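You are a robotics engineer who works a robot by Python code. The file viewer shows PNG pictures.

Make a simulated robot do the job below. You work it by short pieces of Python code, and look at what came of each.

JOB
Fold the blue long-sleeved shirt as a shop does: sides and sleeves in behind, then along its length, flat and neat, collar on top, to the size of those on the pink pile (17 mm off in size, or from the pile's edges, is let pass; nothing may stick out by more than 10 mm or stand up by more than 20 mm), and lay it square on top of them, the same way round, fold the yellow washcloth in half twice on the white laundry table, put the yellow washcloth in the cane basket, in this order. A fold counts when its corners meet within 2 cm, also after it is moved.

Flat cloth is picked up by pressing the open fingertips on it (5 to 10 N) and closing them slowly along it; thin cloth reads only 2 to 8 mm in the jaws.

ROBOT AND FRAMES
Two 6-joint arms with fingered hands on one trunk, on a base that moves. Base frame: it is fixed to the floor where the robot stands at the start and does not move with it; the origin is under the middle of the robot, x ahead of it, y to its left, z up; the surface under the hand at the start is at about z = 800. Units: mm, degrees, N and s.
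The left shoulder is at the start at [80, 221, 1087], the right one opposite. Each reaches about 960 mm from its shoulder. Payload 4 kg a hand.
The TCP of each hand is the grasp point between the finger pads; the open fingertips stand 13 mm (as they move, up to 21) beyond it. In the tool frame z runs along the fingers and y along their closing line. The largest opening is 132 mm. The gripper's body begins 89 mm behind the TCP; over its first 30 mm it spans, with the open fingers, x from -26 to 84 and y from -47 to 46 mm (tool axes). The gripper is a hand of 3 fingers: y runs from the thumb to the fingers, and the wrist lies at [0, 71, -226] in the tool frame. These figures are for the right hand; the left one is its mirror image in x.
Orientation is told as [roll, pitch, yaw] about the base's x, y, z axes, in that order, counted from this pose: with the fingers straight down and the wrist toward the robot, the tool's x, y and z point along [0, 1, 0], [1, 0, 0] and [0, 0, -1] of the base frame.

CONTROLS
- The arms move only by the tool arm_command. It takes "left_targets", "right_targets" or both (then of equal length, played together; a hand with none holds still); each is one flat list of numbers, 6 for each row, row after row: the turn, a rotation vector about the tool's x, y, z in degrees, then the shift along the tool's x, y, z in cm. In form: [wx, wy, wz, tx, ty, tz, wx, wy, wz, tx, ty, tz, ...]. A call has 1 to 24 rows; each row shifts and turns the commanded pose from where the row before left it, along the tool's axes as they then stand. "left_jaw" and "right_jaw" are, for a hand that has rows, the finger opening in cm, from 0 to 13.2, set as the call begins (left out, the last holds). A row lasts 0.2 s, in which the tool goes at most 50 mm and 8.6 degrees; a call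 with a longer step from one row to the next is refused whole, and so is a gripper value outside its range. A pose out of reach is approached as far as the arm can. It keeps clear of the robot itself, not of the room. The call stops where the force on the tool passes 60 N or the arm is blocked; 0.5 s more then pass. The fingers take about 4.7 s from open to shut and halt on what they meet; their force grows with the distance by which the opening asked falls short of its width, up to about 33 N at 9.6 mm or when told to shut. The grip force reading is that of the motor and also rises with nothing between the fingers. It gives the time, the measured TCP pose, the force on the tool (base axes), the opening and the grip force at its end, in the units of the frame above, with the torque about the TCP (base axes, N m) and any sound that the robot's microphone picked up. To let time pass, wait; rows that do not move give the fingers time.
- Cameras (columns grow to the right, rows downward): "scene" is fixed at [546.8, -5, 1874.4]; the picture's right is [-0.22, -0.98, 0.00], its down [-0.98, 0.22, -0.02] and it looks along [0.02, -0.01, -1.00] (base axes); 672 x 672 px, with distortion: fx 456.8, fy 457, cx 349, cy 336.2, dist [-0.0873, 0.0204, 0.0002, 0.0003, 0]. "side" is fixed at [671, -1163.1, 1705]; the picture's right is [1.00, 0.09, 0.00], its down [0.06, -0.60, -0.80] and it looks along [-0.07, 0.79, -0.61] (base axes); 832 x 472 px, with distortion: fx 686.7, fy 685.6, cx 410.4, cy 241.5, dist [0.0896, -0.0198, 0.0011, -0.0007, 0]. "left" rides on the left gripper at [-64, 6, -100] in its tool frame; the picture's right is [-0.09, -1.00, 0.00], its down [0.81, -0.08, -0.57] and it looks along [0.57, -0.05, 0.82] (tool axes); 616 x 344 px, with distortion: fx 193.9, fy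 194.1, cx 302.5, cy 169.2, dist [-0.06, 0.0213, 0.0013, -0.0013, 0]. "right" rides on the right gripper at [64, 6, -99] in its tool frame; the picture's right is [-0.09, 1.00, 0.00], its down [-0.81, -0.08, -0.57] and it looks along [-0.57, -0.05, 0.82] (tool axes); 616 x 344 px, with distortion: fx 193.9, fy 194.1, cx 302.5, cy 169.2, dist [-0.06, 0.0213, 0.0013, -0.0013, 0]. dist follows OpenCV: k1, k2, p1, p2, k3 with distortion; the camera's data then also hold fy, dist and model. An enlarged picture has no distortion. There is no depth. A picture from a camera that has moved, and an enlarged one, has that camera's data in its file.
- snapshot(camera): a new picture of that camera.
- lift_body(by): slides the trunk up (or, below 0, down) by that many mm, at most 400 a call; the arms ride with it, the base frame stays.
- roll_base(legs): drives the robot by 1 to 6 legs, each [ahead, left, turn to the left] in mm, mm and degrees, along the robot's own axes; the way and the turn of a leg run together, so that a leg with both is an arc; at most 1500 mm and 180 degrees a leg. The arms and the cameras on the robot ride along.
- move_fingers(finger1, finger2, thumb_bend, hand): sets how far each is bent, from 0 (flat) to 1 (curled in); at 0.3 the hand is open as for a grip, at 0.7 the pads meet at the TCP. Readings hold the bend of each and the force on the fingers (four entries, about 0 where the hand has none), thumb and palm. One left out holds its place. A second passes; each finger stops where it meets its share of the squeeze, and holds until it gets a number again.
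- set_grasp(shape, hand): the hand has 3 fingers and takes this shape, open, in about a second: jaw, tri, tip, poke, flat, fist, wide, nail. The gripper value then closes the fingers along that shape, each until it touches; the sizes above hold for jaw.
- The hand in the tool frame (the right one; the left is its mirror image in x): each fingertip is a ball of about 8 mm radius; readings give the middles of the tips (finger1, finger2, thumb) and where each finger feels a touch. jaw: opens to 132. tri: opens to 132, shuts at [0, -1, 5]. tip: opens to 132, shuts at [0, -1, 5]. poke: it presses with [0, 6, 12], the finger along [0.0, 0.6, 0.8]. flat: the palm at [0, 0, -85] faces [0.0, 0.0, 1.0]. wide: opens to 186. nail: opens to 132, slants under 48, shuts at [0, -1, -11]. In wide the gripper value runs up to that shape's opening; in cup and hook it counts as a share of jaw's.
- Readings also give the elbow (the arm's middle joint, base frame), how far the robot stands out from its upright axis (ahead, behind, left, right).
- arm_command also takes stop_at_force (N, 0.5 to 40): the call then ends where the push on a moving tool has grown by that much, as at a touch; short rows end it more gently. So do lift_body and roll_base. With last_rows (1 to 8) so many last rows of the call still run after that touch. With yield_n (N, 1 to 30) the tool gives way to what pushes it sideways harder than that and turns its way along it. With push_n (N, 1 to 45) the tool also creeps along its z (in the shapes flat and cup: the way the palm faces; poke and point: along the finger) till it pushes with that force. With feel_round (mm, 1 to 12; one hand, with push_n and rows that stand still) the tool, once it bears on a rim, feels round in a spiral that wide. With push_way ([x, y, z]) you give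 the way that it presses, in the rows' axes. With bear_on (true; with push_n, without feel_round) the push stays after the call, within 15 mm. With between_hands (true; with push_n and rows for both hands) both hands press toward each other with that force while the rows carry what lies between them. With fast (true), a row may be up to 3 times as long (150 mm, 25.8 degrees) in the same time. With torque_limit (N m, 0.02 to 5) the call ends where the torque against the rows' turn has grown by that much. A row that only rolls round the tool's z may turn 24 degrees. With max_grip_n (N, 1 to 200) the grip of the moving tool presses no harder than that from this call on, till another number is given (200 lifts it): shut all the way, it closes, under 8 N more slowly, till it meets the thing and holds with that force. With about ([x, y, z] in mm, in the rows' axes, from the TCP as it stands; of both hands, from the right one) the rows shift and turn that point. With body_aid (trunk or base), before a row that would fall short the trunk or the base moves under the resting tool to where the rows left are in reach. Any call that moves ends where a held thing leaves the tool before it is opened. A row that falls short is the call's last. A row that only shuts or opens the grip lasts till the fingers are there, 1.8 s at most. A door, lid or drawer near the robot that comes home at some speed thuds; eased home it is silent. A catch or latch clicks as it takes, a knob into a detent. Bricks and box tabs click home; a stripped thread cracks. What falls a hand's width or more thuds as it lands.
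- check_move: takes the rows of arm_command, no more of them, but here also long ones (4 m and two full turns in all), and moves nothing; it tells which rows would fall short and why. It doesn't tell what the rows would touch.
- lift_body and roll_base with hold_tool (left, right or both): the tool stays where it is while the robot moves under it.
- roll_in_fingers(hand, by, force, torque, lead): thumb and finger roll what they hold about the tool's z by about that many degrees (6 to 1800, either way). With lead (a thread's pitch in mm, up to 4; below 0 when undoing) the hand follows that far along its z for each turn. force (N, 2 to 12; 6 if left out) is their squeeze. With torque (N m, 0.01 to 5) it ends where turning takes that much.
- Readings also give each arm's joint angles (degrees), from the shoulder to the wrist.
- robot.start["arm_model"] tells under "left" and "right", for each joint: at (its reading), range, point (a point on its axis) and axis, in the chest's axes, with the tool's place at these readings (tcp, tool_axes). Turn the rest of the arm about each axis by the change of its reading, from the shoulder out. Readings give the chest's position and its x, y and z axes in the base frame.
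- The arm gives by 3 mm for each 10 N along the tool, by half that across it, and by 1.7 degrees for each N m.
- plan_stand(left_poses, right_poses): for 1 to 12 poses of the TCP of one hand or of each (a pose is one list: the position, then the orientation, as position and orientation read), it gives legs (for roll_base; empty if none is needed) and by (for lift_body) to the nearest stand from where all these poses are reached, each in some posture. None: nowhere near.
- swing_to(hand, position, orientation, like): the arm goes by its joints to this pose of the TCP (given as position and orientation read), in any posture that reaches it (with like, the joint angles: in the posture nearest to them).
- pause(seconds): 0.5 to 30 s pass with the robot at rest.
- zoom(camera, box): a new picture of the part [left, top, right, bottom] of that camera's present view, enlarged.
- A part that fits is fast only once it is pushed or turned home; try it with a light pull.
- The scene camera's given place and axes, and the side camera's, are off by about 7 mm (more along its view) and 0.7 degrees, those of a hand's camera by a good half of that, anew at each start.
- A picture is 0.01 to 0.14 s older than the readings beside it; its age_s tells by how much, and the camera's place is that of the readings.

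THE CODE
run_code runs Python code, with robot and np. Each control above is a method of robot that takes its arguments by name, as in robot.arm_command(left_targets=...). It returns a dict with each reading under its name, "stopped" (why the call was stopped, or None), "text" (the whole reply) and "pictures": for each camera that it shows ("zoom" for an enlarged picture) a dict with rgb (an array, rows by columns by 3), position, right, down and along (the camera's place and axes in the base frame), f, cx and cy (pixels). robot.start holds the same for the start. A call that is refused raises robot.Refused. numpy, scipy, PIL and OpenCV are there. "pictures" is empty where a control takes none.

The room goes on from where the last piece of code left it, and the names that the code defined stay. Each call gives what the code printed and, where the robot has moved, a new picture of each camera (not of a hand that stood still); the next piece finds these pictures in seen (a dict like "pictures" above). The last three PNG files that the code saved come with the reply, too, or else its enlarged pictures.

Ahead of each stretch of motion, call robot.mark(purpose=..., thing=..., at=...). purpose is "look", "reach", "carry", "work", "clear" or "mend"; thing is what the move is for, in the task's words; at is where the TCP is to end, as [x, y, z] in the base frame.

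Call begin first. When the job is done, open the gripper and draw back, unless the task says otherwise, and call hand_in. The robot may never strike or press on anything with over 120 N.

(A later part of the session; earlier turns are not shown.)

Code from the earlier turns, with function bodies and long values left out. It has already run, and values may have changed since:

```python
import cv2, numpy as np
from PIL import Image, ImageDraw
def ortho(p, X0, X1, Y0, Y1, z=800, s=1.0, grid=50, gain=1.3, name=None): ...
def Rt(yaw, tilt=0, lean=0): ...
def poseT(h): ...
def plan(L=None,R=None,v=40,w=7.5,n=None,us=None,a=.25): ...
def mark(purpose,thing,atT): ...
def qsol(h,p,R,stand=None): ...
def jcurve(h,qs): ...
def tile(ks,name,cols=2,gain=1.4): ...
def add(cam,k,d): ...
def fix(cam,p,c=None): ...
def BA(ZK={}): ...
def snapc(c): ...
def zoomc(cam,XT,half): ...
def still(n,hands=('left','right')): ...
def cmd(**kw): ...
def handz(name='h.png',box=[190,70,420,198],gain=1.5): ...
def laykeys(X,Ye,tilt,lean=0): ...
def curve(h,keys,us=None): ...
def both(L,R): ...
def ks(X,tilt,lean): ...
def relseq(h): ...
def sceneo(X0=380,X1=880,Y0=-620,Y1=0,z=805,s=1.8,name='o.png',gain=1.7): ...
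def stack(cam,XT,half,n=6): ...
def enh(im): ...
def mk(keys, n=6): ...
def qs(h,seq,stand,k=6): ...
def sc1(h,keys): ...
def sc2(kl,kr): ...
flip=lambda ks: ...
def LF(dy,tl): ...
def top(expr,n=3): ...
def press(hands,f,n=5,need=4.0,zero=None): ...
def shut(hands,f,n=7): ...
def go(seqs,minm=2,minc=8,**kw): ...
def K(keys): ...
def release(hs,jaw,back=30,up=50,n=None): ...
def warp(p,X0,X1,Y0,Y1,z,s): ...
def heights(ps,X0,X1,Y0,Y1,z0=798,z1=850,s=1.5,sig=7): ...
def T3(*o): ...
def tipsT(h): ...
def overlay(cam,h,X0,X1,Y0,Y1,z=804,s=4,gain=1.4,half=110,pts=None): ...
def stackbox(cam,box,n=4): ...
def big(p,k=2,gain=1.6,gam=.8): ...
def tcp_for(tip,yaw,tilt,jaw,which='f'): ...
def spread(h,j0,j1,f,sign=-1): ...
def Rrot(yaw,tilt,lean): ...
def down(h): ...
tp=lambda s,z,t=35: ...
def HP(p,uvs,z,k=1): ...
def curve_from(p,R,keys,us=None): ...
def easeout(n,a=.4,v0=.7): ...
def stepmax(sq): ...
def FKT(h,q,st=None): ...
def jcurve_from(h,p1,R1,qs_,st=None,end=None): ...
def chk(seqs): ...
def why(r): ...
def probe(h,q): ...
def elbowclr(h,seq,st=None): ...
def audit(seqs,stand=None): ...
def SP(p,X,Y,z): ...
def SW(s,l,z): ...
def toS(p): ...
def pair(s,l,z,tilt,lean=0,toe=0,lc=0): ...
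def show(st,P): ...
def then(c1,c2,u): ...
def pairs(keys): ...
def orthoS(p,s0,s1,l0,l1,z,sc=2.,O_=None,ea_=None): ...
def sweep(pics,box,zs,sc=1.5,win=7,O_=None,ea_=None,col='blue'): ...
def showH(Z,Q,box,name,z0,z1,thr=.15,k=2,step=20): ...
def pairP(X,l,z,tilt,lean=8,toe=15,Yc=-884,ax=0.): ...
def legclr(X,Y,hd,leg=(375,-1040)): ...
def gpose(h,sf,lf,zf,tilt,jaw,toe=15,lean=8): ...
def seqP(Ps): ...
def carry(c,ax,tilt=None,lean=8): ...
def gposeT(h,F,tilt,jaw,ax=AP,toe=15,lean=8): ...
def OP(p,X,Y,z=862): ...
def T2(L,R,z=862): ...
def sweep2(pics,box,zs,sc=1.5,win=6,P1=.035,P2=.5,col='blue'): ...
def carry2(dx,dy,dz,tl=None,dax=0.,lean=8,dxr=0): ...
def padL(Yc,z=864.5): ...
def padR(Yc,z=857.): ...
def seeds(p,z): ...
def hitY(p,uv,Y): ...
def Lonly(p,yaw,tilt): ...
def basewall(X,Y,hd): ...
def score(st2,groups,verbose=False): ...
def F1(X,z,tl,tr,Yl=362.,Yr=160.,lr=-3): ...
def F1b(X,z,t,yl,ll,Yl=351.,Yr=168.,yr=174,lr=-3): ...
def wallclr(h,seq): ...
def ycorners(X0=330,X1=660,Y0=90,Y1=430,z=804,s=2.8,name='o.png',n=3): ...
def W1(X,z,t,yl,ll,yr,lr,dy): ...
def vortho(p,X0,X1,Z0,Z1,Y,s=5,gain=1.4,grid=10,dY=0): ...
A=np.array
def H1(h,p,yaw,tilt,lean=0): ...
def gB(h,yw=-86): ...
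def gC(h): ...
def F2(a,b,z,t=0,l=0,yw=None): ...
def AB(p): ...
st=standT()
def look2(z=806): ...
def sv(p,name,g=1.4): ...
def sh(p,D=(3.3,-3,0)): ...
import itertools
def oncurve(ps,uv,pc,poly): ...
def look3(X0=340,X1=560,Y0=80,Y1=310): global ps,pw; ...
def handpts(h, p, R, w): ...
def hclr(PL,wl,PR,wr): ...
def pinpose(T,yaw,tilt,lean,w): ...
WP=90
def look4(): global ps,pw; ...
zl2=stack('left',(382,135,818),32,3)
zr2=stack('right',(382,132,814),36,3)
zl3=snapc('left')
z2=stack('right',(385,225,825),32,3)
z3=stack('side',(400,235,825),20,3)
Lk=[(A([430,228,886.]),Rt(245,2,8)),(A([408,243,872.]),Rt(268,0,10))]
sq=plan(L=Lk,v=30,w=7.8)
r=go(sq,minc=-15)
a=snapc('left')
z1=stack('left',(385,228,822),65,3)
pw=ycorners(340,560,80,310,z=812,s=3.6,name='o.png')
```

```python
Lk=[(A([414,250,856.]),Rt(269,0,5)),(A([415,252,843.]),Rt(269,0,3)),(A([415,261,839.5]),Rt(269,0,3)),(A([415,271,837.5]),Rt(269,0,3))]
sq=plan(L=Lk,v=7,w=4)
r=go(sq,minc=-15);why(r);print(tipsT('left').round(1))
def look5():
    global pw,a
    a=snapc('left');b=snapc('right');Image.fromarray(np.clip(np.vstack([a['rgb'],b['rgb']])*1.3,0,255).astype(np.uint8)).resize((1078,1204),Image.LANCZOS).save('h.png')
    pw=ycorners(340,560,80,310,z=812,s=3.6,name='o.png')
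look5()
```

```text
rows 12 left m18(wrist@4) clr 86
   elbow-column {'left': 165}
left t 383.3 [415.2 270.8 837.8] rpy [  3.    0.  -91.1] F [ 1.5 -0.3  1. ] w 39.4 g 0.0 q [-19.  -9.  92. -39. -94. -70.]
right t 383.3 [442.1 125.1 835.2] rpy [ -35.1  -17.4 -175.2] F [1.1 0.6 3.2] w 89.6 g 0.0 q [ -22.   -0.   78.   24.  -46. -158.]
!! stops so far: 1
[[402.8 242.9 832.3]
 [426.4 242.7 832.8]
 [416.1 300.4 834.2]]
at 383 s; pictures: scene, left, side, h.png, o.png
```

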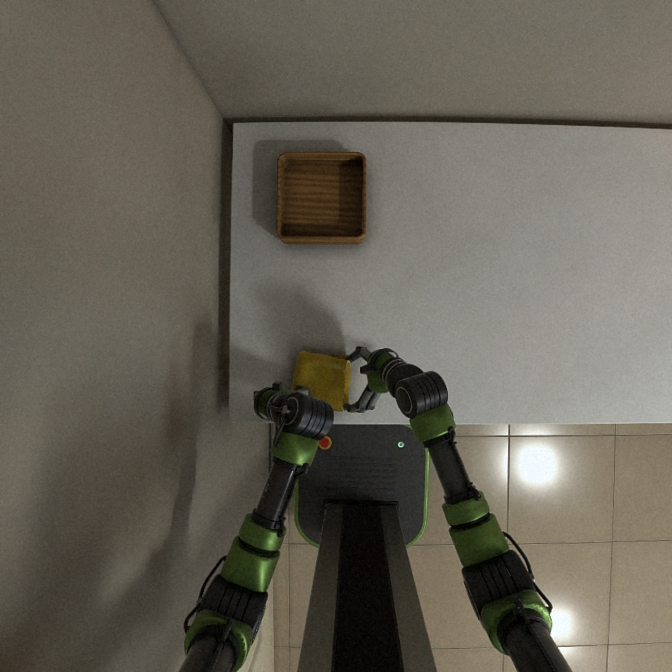

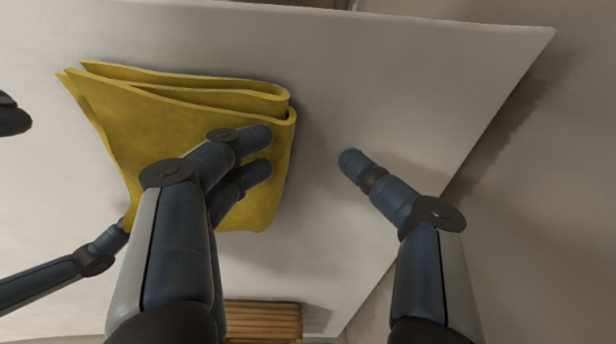

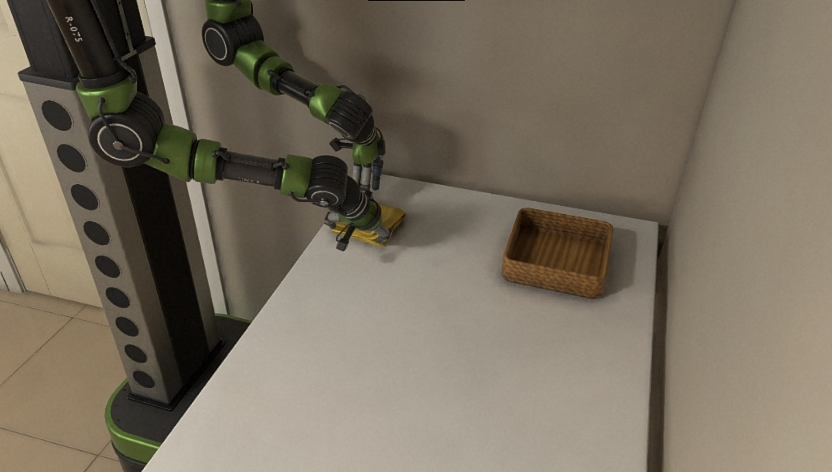

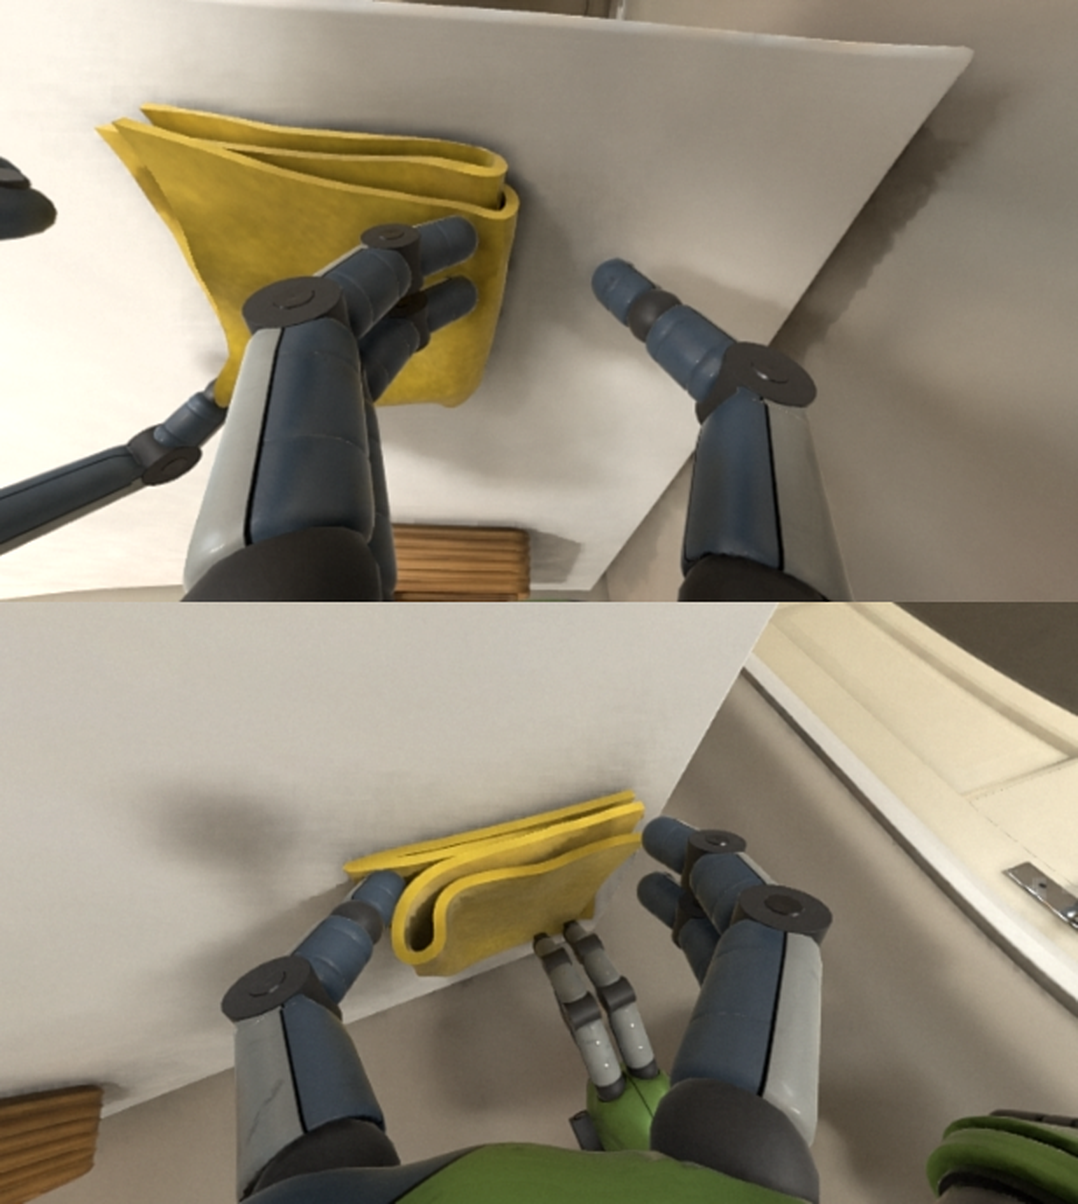

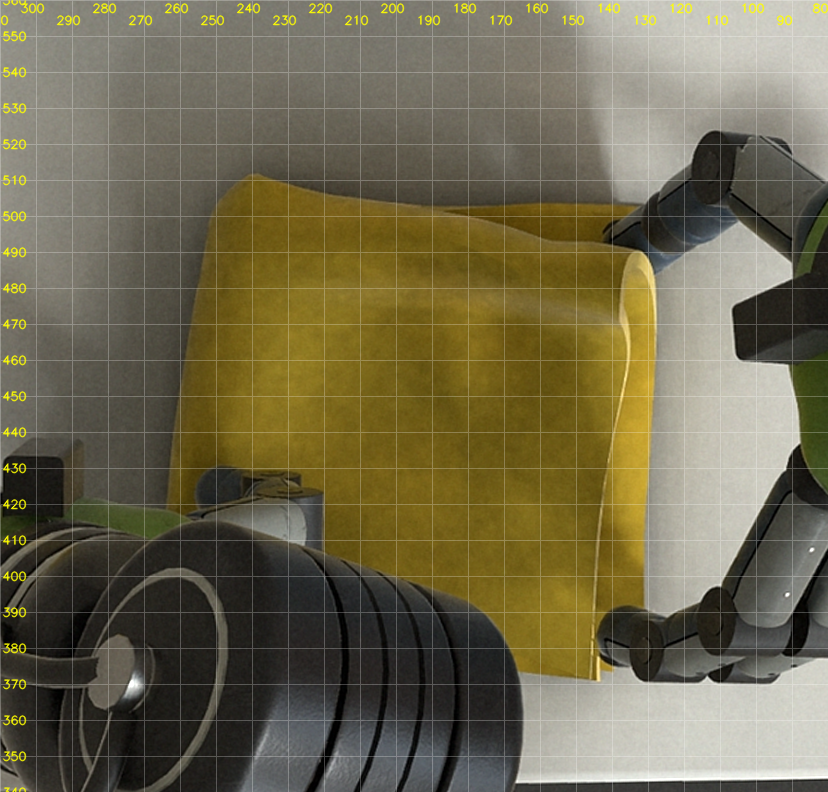

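```python
sq=plan(L=[(A([415,273,834.5]),Rt(269,0,3)),(A([415,277.5,834.]),Rt(269,0,3))],n=3)
r=go(sq,minc=-15);why(r)
pr,Rr=poseT('right')
cl=curve('left',[(A([416,279,846.]),Rt(268,1,4)),(A([425,272,868.]),Rt(266,6,6))],[.45,1])
cr=curve('right',[(pr+[0,-2,4.5],Rr),(pr+[1,-26,7],Rr),(pr+[10,-75,30],Rt(178,14,-33))],[.2,.55,1])
sq=plan(L=cl,R=cr,n=9)
stepmax(sq);qs('right',sq['right'],st,2)
mark('clear','yellow washcloth',sq['right'][-1][0])
r=go(sq,minc=-15);why(r)
look5()
ps=stack('side',(440,170,820),45,3);Image.fromarray(np.clip(ps['rgb']*1.6,0,255).astype(np.uint8)).resize((1040,592),Image.LANCZOS).save('side.png')
```

```text
rows 3 left m21(wrist@0) clr 103
   elbow-column {'left': 169}
left t 384.2 [414.7 277.3 834.4] rpy [  3.   -0.1 -91.1] F [0.3 0.4 1.1] w 39.7 g 0.0 q [-18. -10.  92. -39. -93. -70.]
right t 384.2 [442.3 125.  835.3] rpy [ -35.1  -17.4 -175.2] F [ 1.5 -0.2  3.6] w 90.9 g 0.1 q [ -22.   -0.   78.   24.  -46. -158.]
!! stops so far: 1
left max step 7.2 1.5
right max step 18.6 2.4
    [-22, 0, 78, 25, -46, -158]    [-21, 0, 79, 25, -47, -159]    [-18, -2, 81, 26, -49, -162]    [-14, -5, 87, 24, -49, -160]    [-12, -7, 90, 23, -50, -160]
rows 9 left m22(wrist@0) right m43(sing@0) clr 108
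   elbow-column {'left': 160, 'right': 177}
left t 386.6 [425. 272. 868.] rpy [  6.   -5.6 -93.8] F [0.7 0.5 0.6] w 39.7 g 0.0 q [-15. -12. 101. -35. -91. -76.]
right t 386.6 [452.   50.2 864.8] rpy [-32.9 -14.6 178.3] F [1.5 0.1 0.4] w 90.6 g 0.0 q [ -12.   -7.   90.   23.  -51. -160.]
!! stops so far: 1
at 387 s; pictures: scene, right, left, side, h.png, o.png, side.png
```

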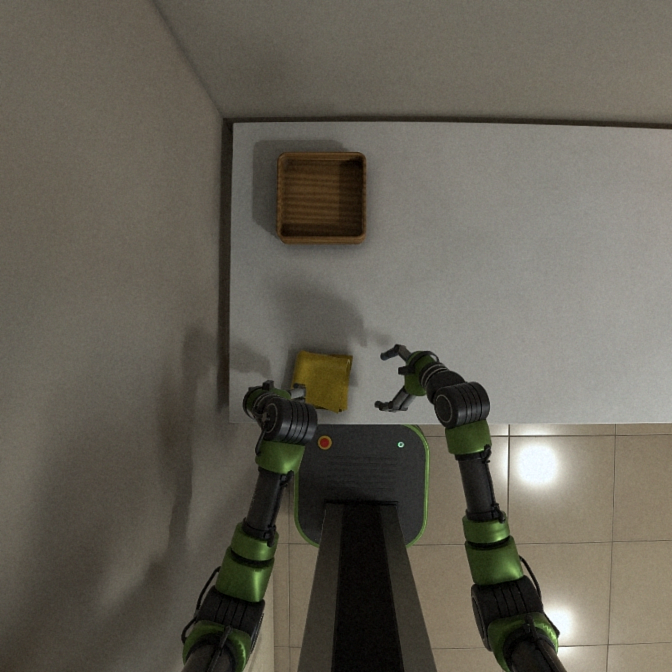

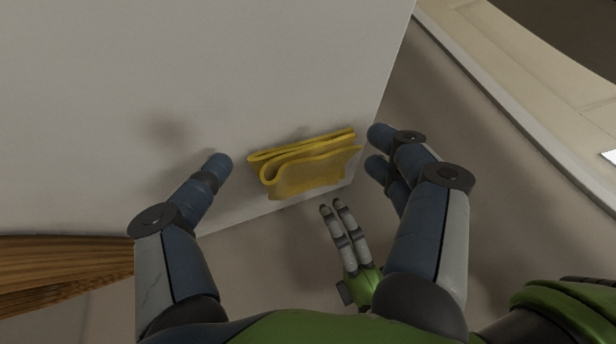

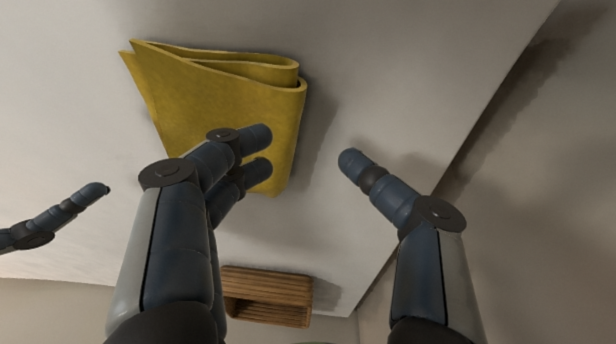

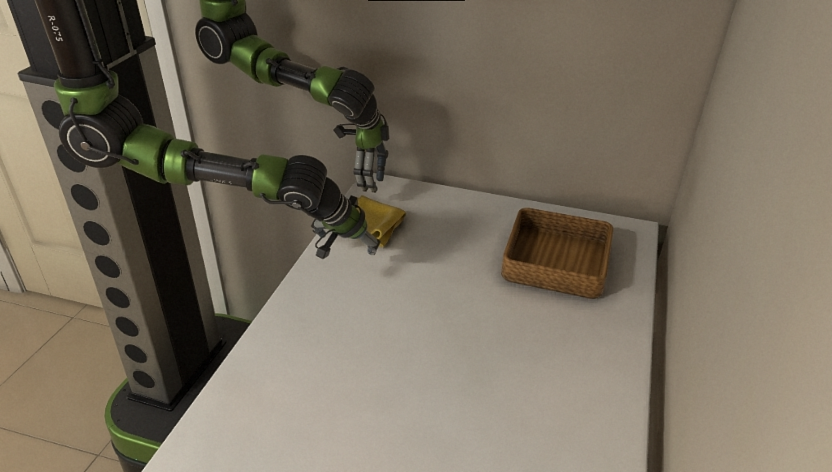

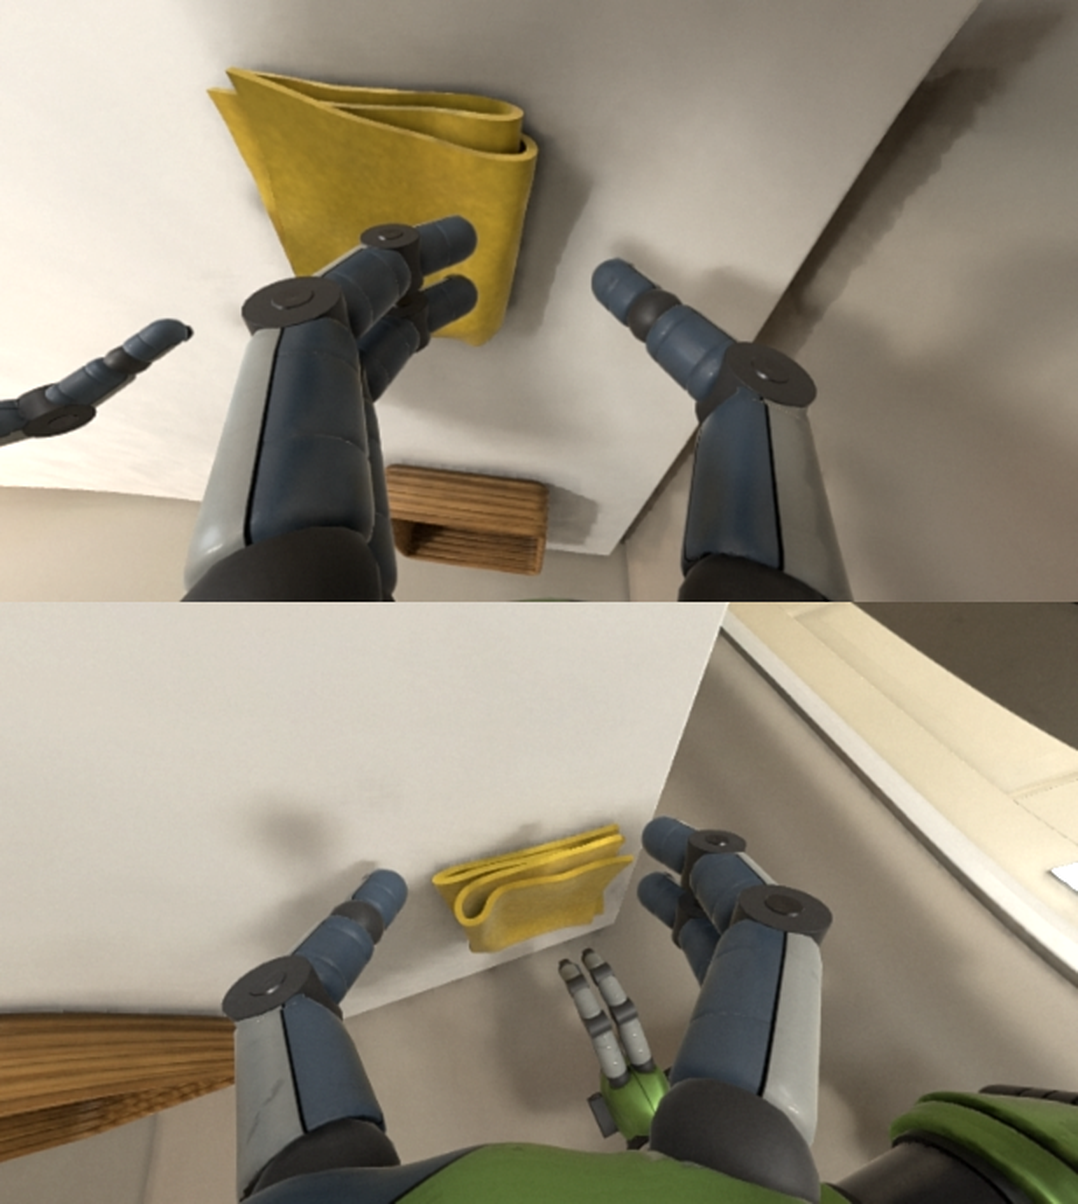

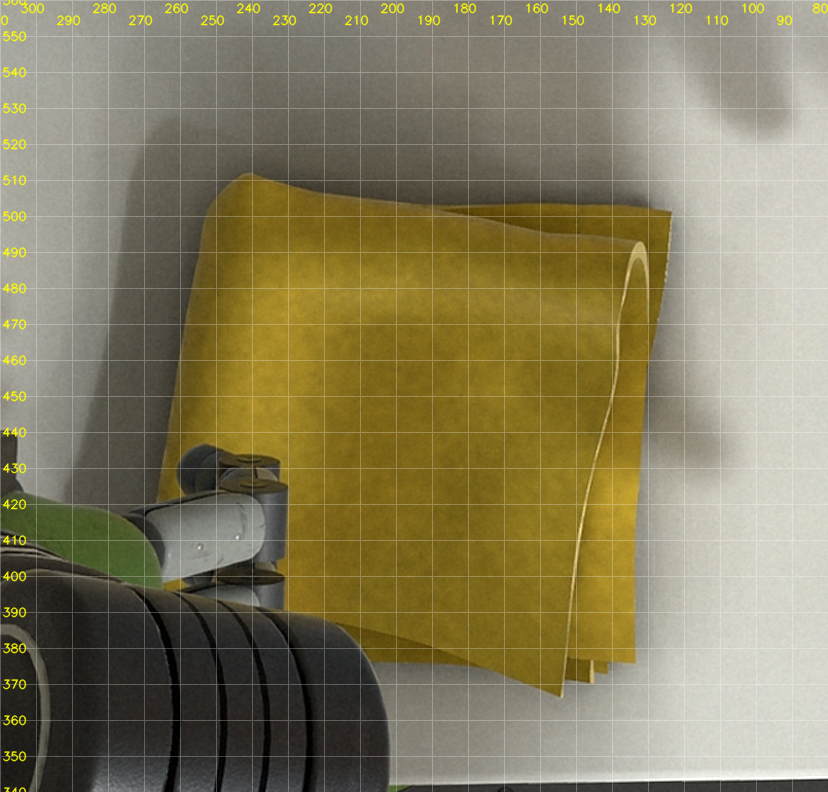

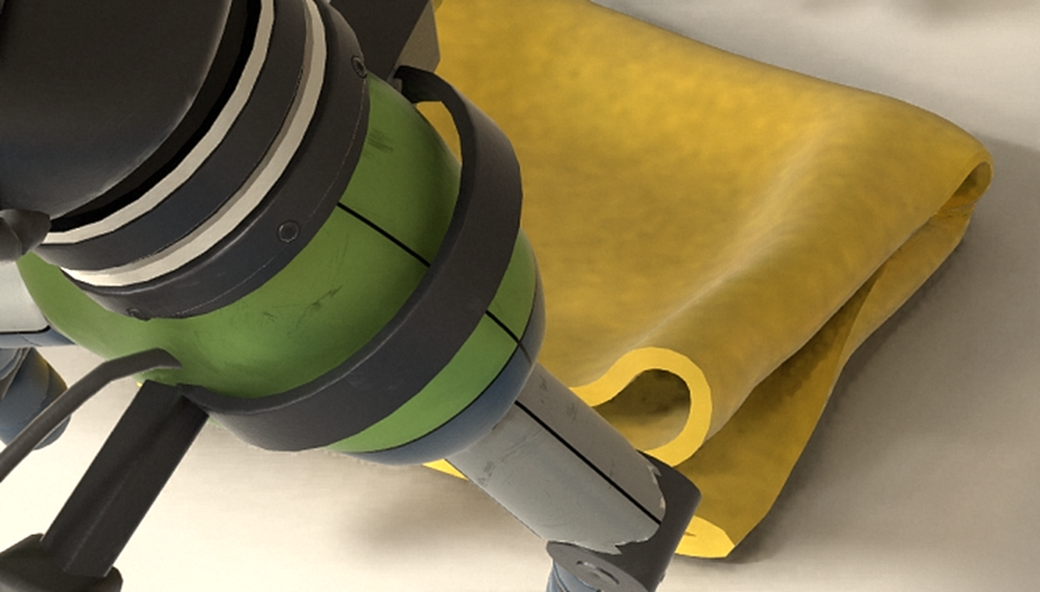

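```python
zr2=stack('right',(377,142,816),22,3);zc=stack('scene',(374,144,816),14,5)
sv(zr2,'zr.png',1.4);sv(zc,'zc.png',1.8)
zr3=stack('right',(440,140,818),62,3);Image.fromarray(np.clip(zr3['rgb'][::-1,::-1]*1.4,0,255).astype(np.uint8)).resize((1232,692),Image.LANCZOS).save('zr3.png')
```

```text
at 387 s; pictures: zr.png, zc.png, zr3.png
```

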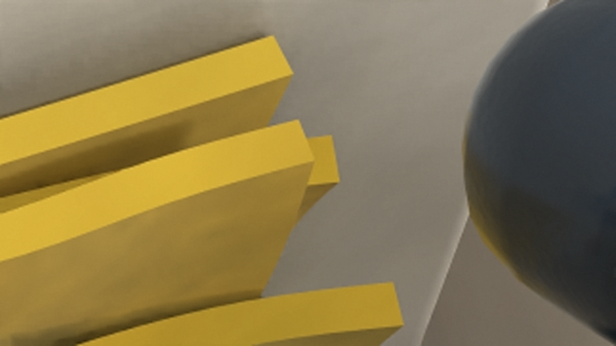

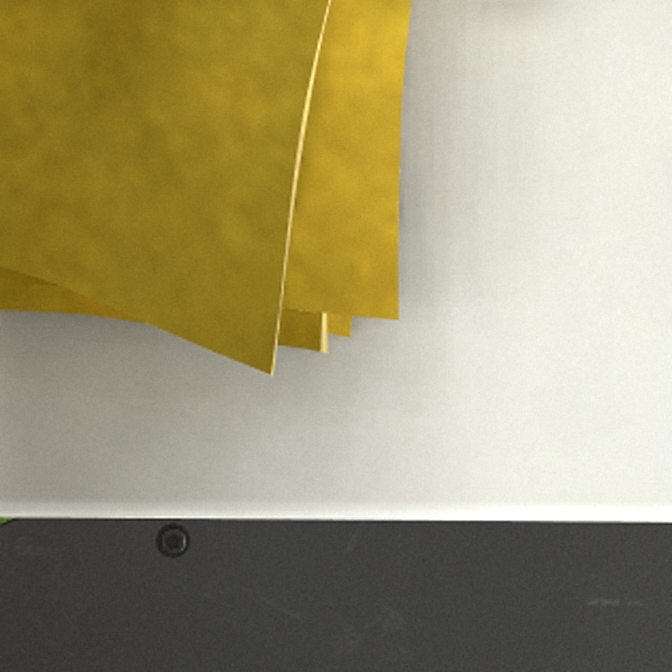

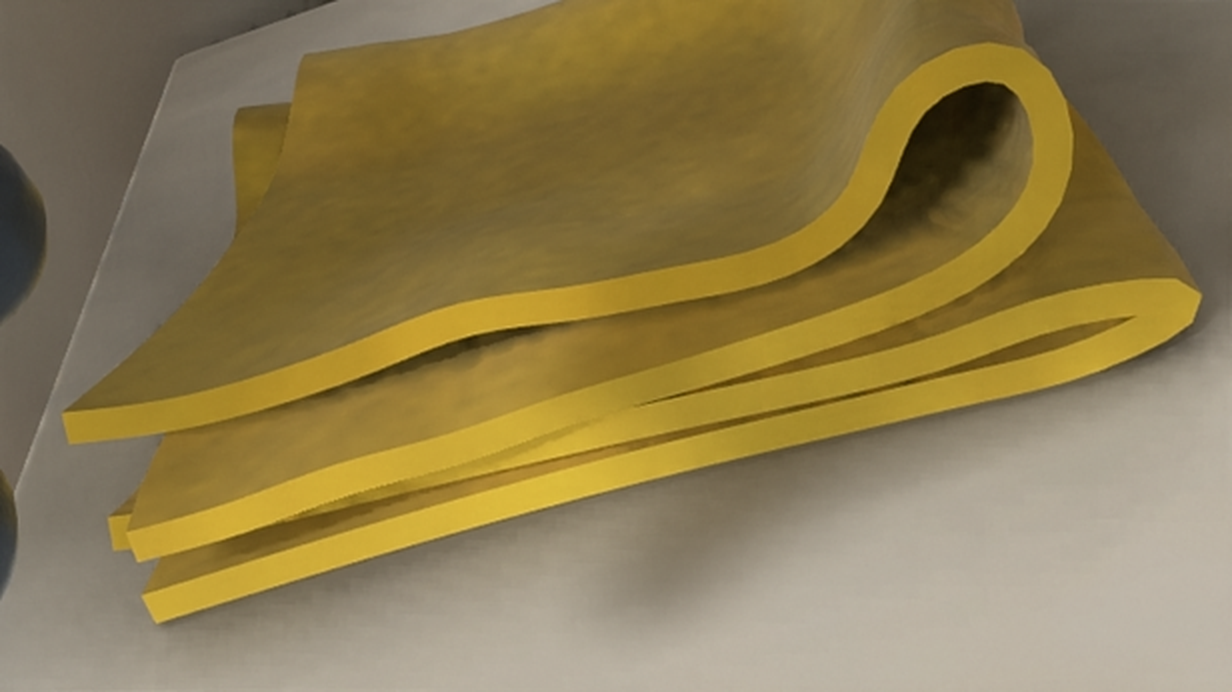

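```python
def rep(P4):
    for k,X in P4.items(): print(k,X)
    print({a_+'-'+b_:(float(np.linalg.norm((P4[a_]-P4[b_])[:2]).round(1)),float(np.linalg.norm(P4[a_]-P4[b_]).round(1))) for a_,b_ in itertools.combinations(P4,2)})
cs={'bot':((351,336),(283,54)),'2nd':((325,352),(336,159)),'inner':((398,319),(307,141)),'outer':((273,375),(398,304))}
P4={}
for k,(u1,u2) in cs.items():
    X,e=T3((sh(zc),u1),(zr2,u2));P4[k]=X;print(k,e)
rep(P4)
```

```text
bot 0.0
2nd 0.1
inner 0.1
outer 0.0
bot [375.1 138.1 805.8]
2nd [373.8 142.1 815.2]
inner [379.9 130.2 818.7]
outer [371.7 150.2 826.8]
{'bot-2nd': (4.2, 10.3), 'bot-inner': (9.2, 15.9), 'bot-outer': (12.6, 24.5), '2nd-inner': (13.4, 13.8), '2nd-outer': (8.4, 14.3), 'inner-outer': (21.6, 23.1)}
at 387 s; pictures: none, as the robot has not moved
```

```python
Lk=[(A([417,277,852.]),Rt(266,0,3)),(A([416,277,838.]),Rt(266,0,3)),(A([415.5,268.5,837.5]),Rt(266,0,3))]
cl=curve('left',Lk,[.36,.68,1])
cr=jcurve('right',[[-3,-11,100,10,-55,-150]])
sq=plan(L=cl,R=cr,n=10)
stepmax(sq);print(sq['right'][-1][0].round(),min(p[2] for p,R in sq['right']))
mark('mend','yellow washcloth',Lk[-1][0])
r=go(sq,minc=-15);why(r)
def look6():
    global pw,a,ps
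    a=snapc('left');Image.fromarray(np.clip(a['rgb']*1.3,0,255).astype(np.uint8)).resize((1078,602),Image.LANCZOS).save('h.png')
    pw=ycorners(340,560,80,310,z=818,s=3.6,name='o.png')
    ps=stack('side',(440,170,820),45,3);Image.fromarray(np.clip(ps['rgb']*1.6,0,255).astype(np.uint8)).resize((1040,592),Image.LANCZOS).save('side.png')
look6()
```

```text
left max step 7.3 2.2
right max step 12.4 2.3
[463. -38. 886.] 865.273716677049
rows 10 left m22(wrist@3) right m47(elb@9) clr 182
   elbow-column {'left': 161, 'right': 157}
left t 389.0 [415.8 268.5 837.5] rpy [  3.2  -0.2 -94. ] F [0.6 0.5 1.2] w 39.7 g 0.0 q [-19. -10.  93. -39. -92. -72.]
right t 389.0 [463.4 -38.6 886.7] rpy [-25.9 -12.8 161.1] F [ 0.7 -0.   0.3] w 90.6 g 0.0 q [  -3.  -11.  100.   10.  -55. -150.]
!! stops so far: 1
at 389 s; pictures: scene, right, left, side, h.png, o.png, side.png
```

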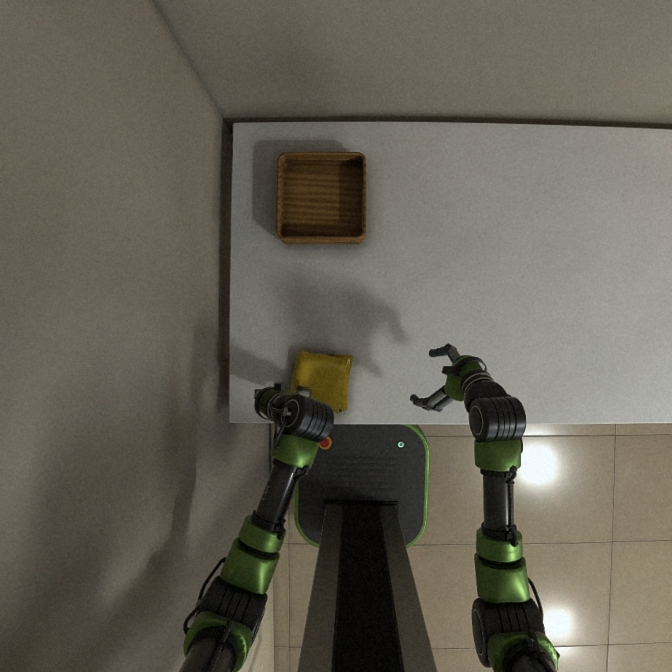

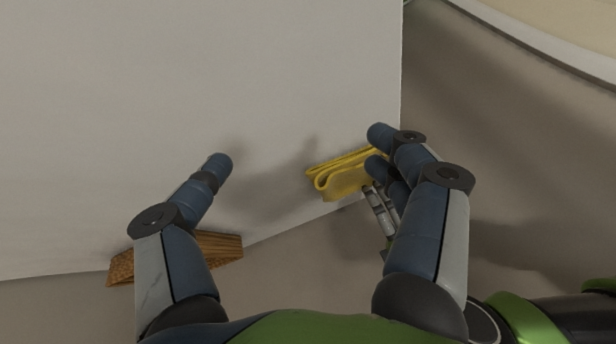

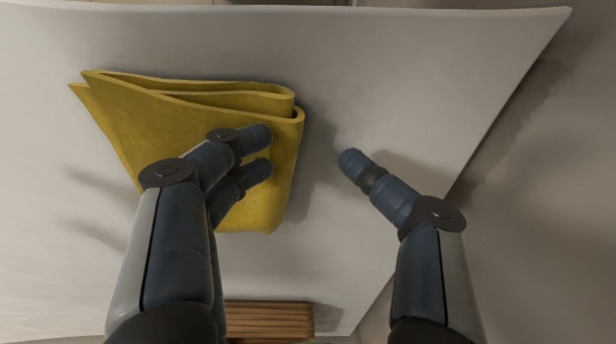

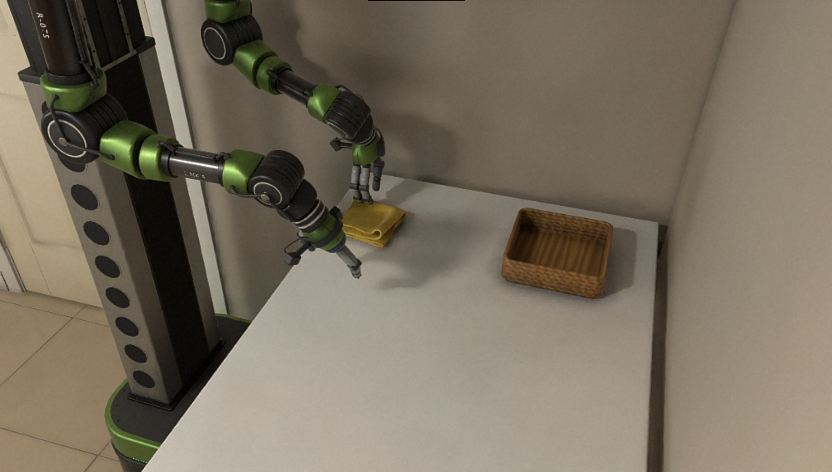

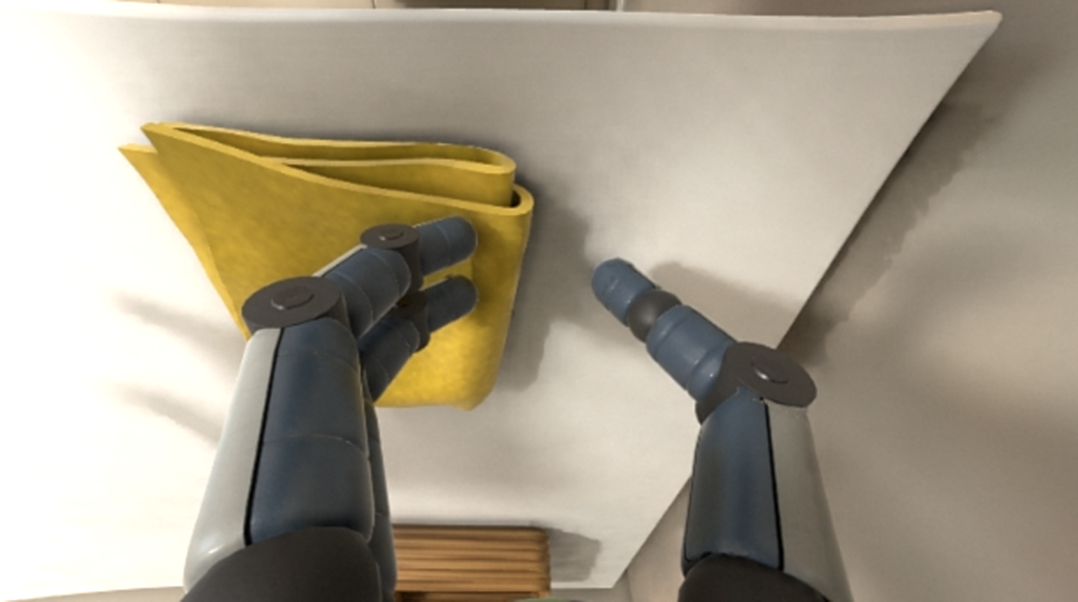

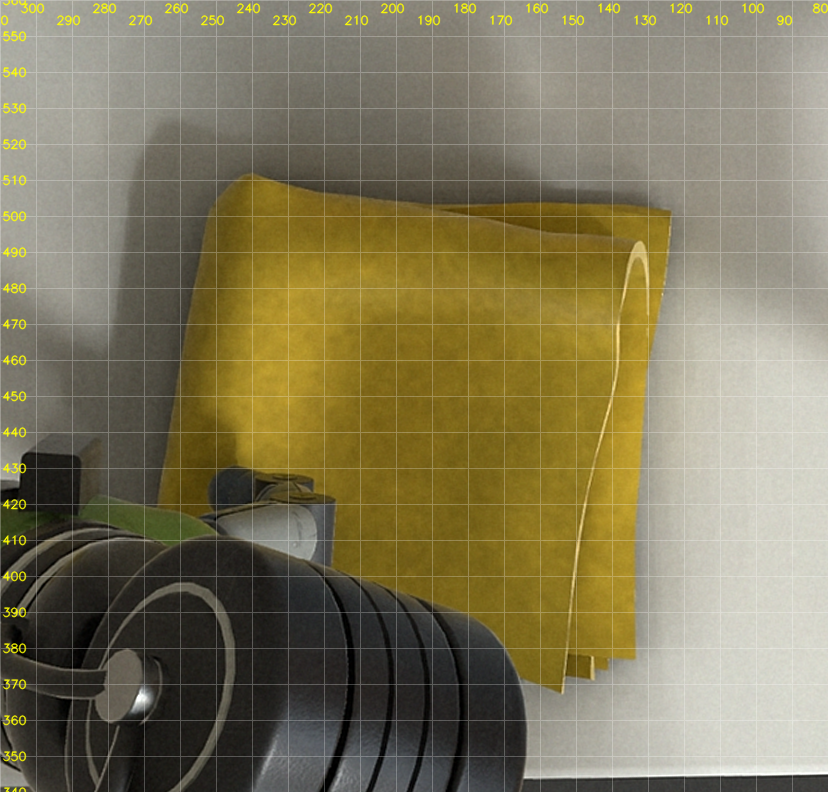

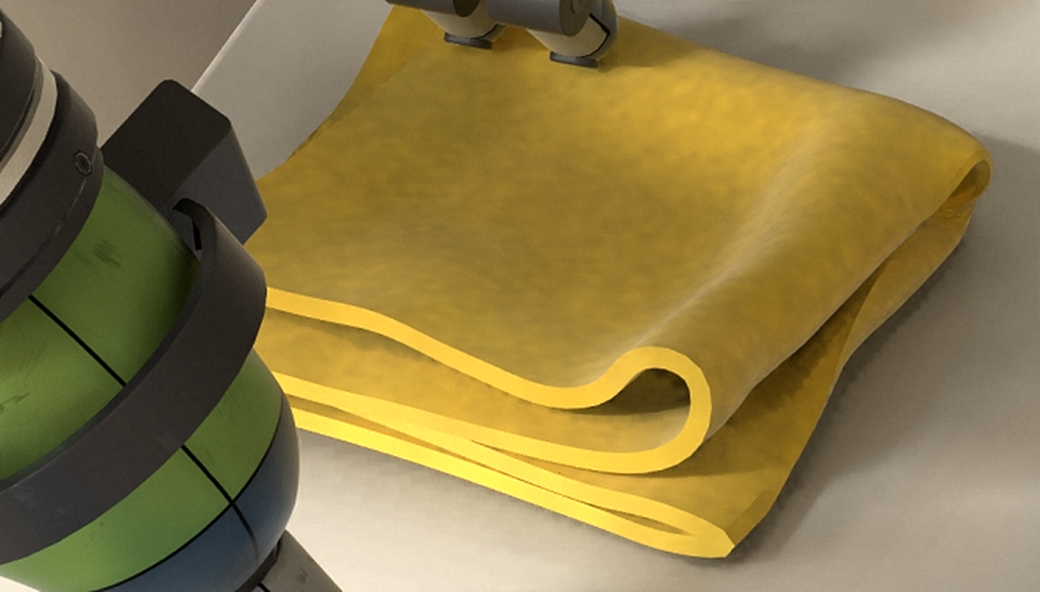

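```python
Rq=Rt(266,0,2)
sq={'left':[(A(p),Rq) for p in([416,271,835],[416,271,833],[415.8,268.5,832.5],[415.6,265,832.2],[415.4,262.5,832])]}
r=go(sq,minc=-15);why(r);print(tipsT('left').round(1))
look6()
```

```text
rows 5 left m22(wrist@4) clr 202
   elbow-column {'left': 171}
left t 390.3 [415.8 262.4 832.2] rpy [  2.   -0.2 -94.1] F [0.9 0.7 1.5] w 39.7 g 0.0 q [-20.  -9.  91. -38. -93. -71.]
right t 390.3 [463.3 -38.4 886.6] rpy [-25.8 -12.8 161.2] F [0.5 0.  0.2] w 90.6 g 0.0 q [  -3.  -11.  100.   10.  -55. -150.]
!! stops so far: 1
[[401.8 235.2 827. ]
 [425.3 233.7 827.1]
 [418.1 291.9 828.5]]
at 390 s; pictures: scene, left, side, h.png, o.png, side.png
```

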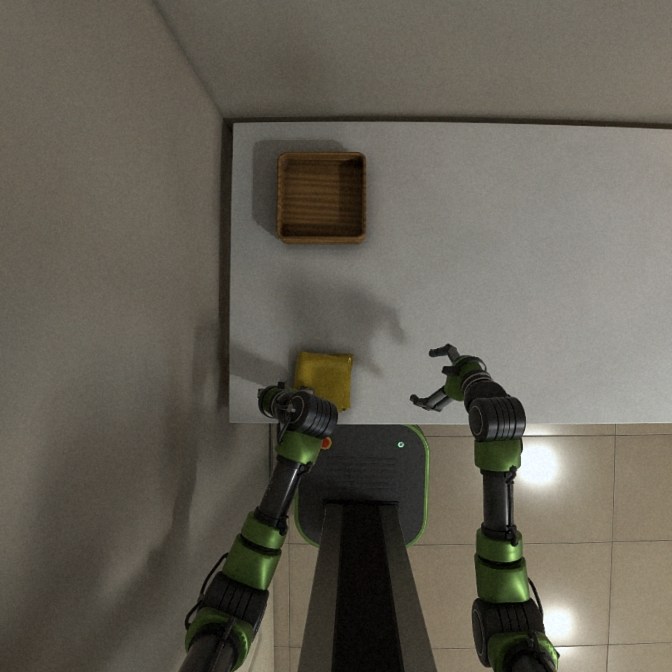

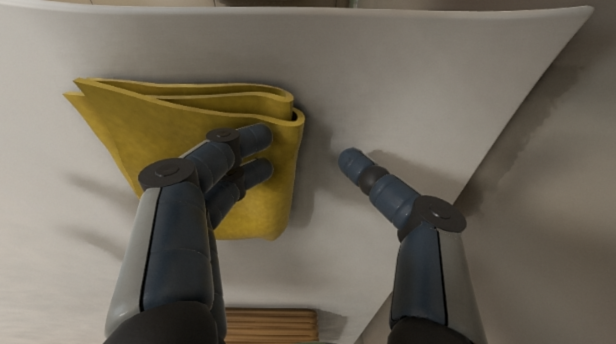

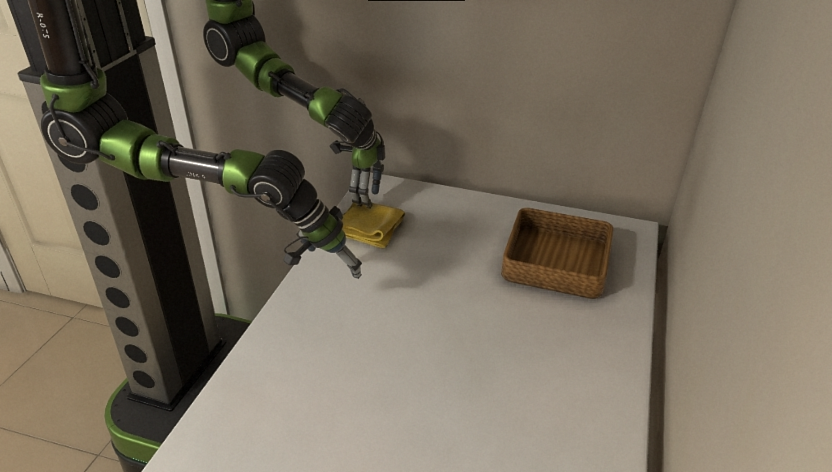

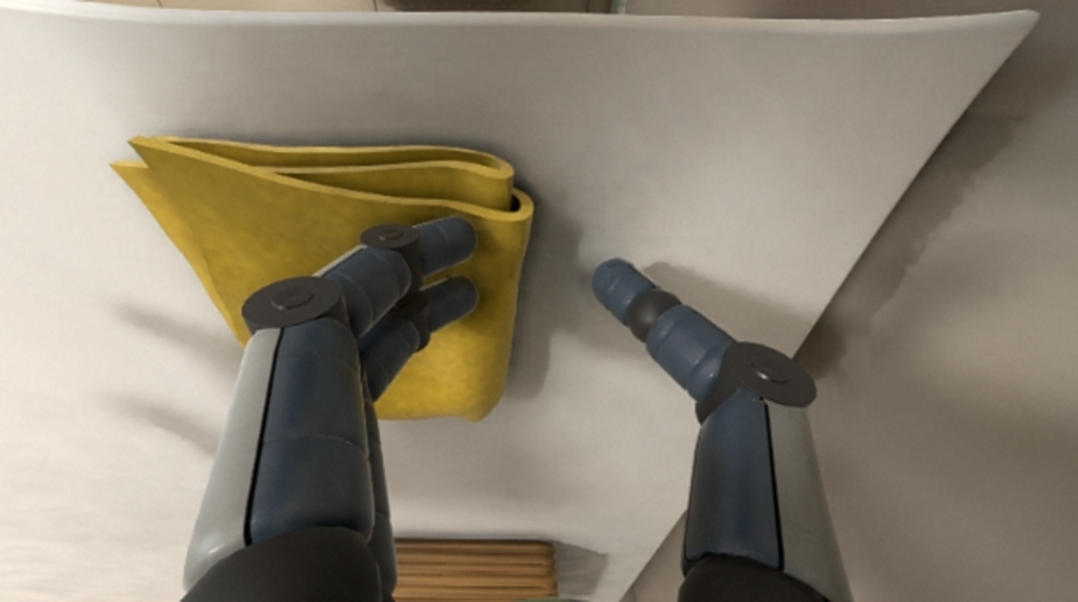

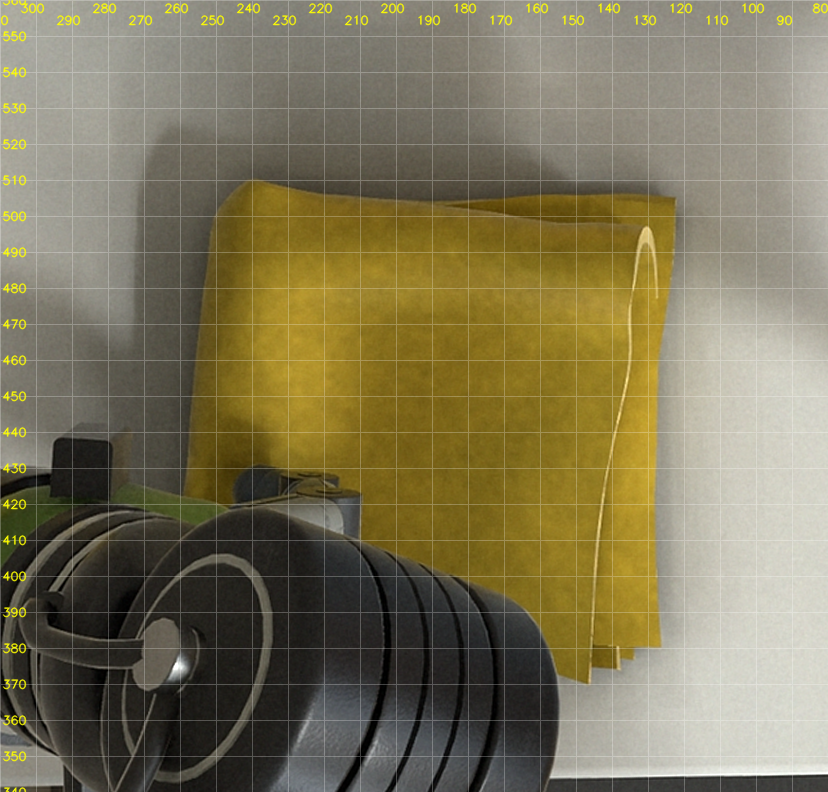

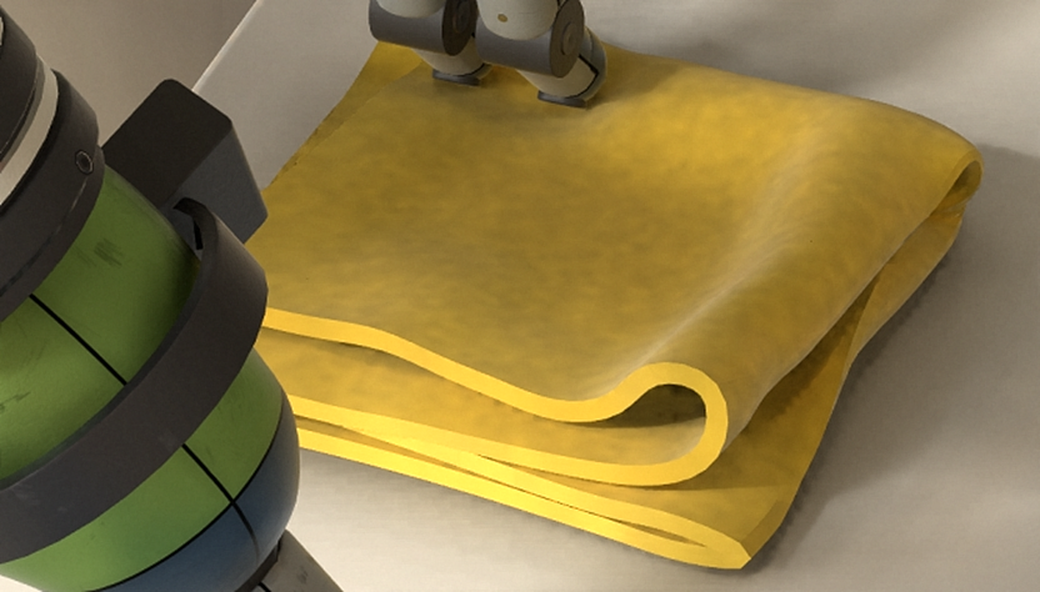

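```python
zs=stack('side',(420,140,820),26,4);zc=stack('scene',(415,150,820),27,5)
sv(zs,'zs.png',1.5);sv(zc,'zc.png',1.8)
zl=stack('left',(385,170,820),75,3);Image.fromarray(np.clip(zl['rgb']*1.4,0,255).astype(np.uint8)).resize((1232,692),Image.LANCZOS).save('zl.png')
```

```text
at 390 s; pictures: zs.png, zc.png, zl.png
```

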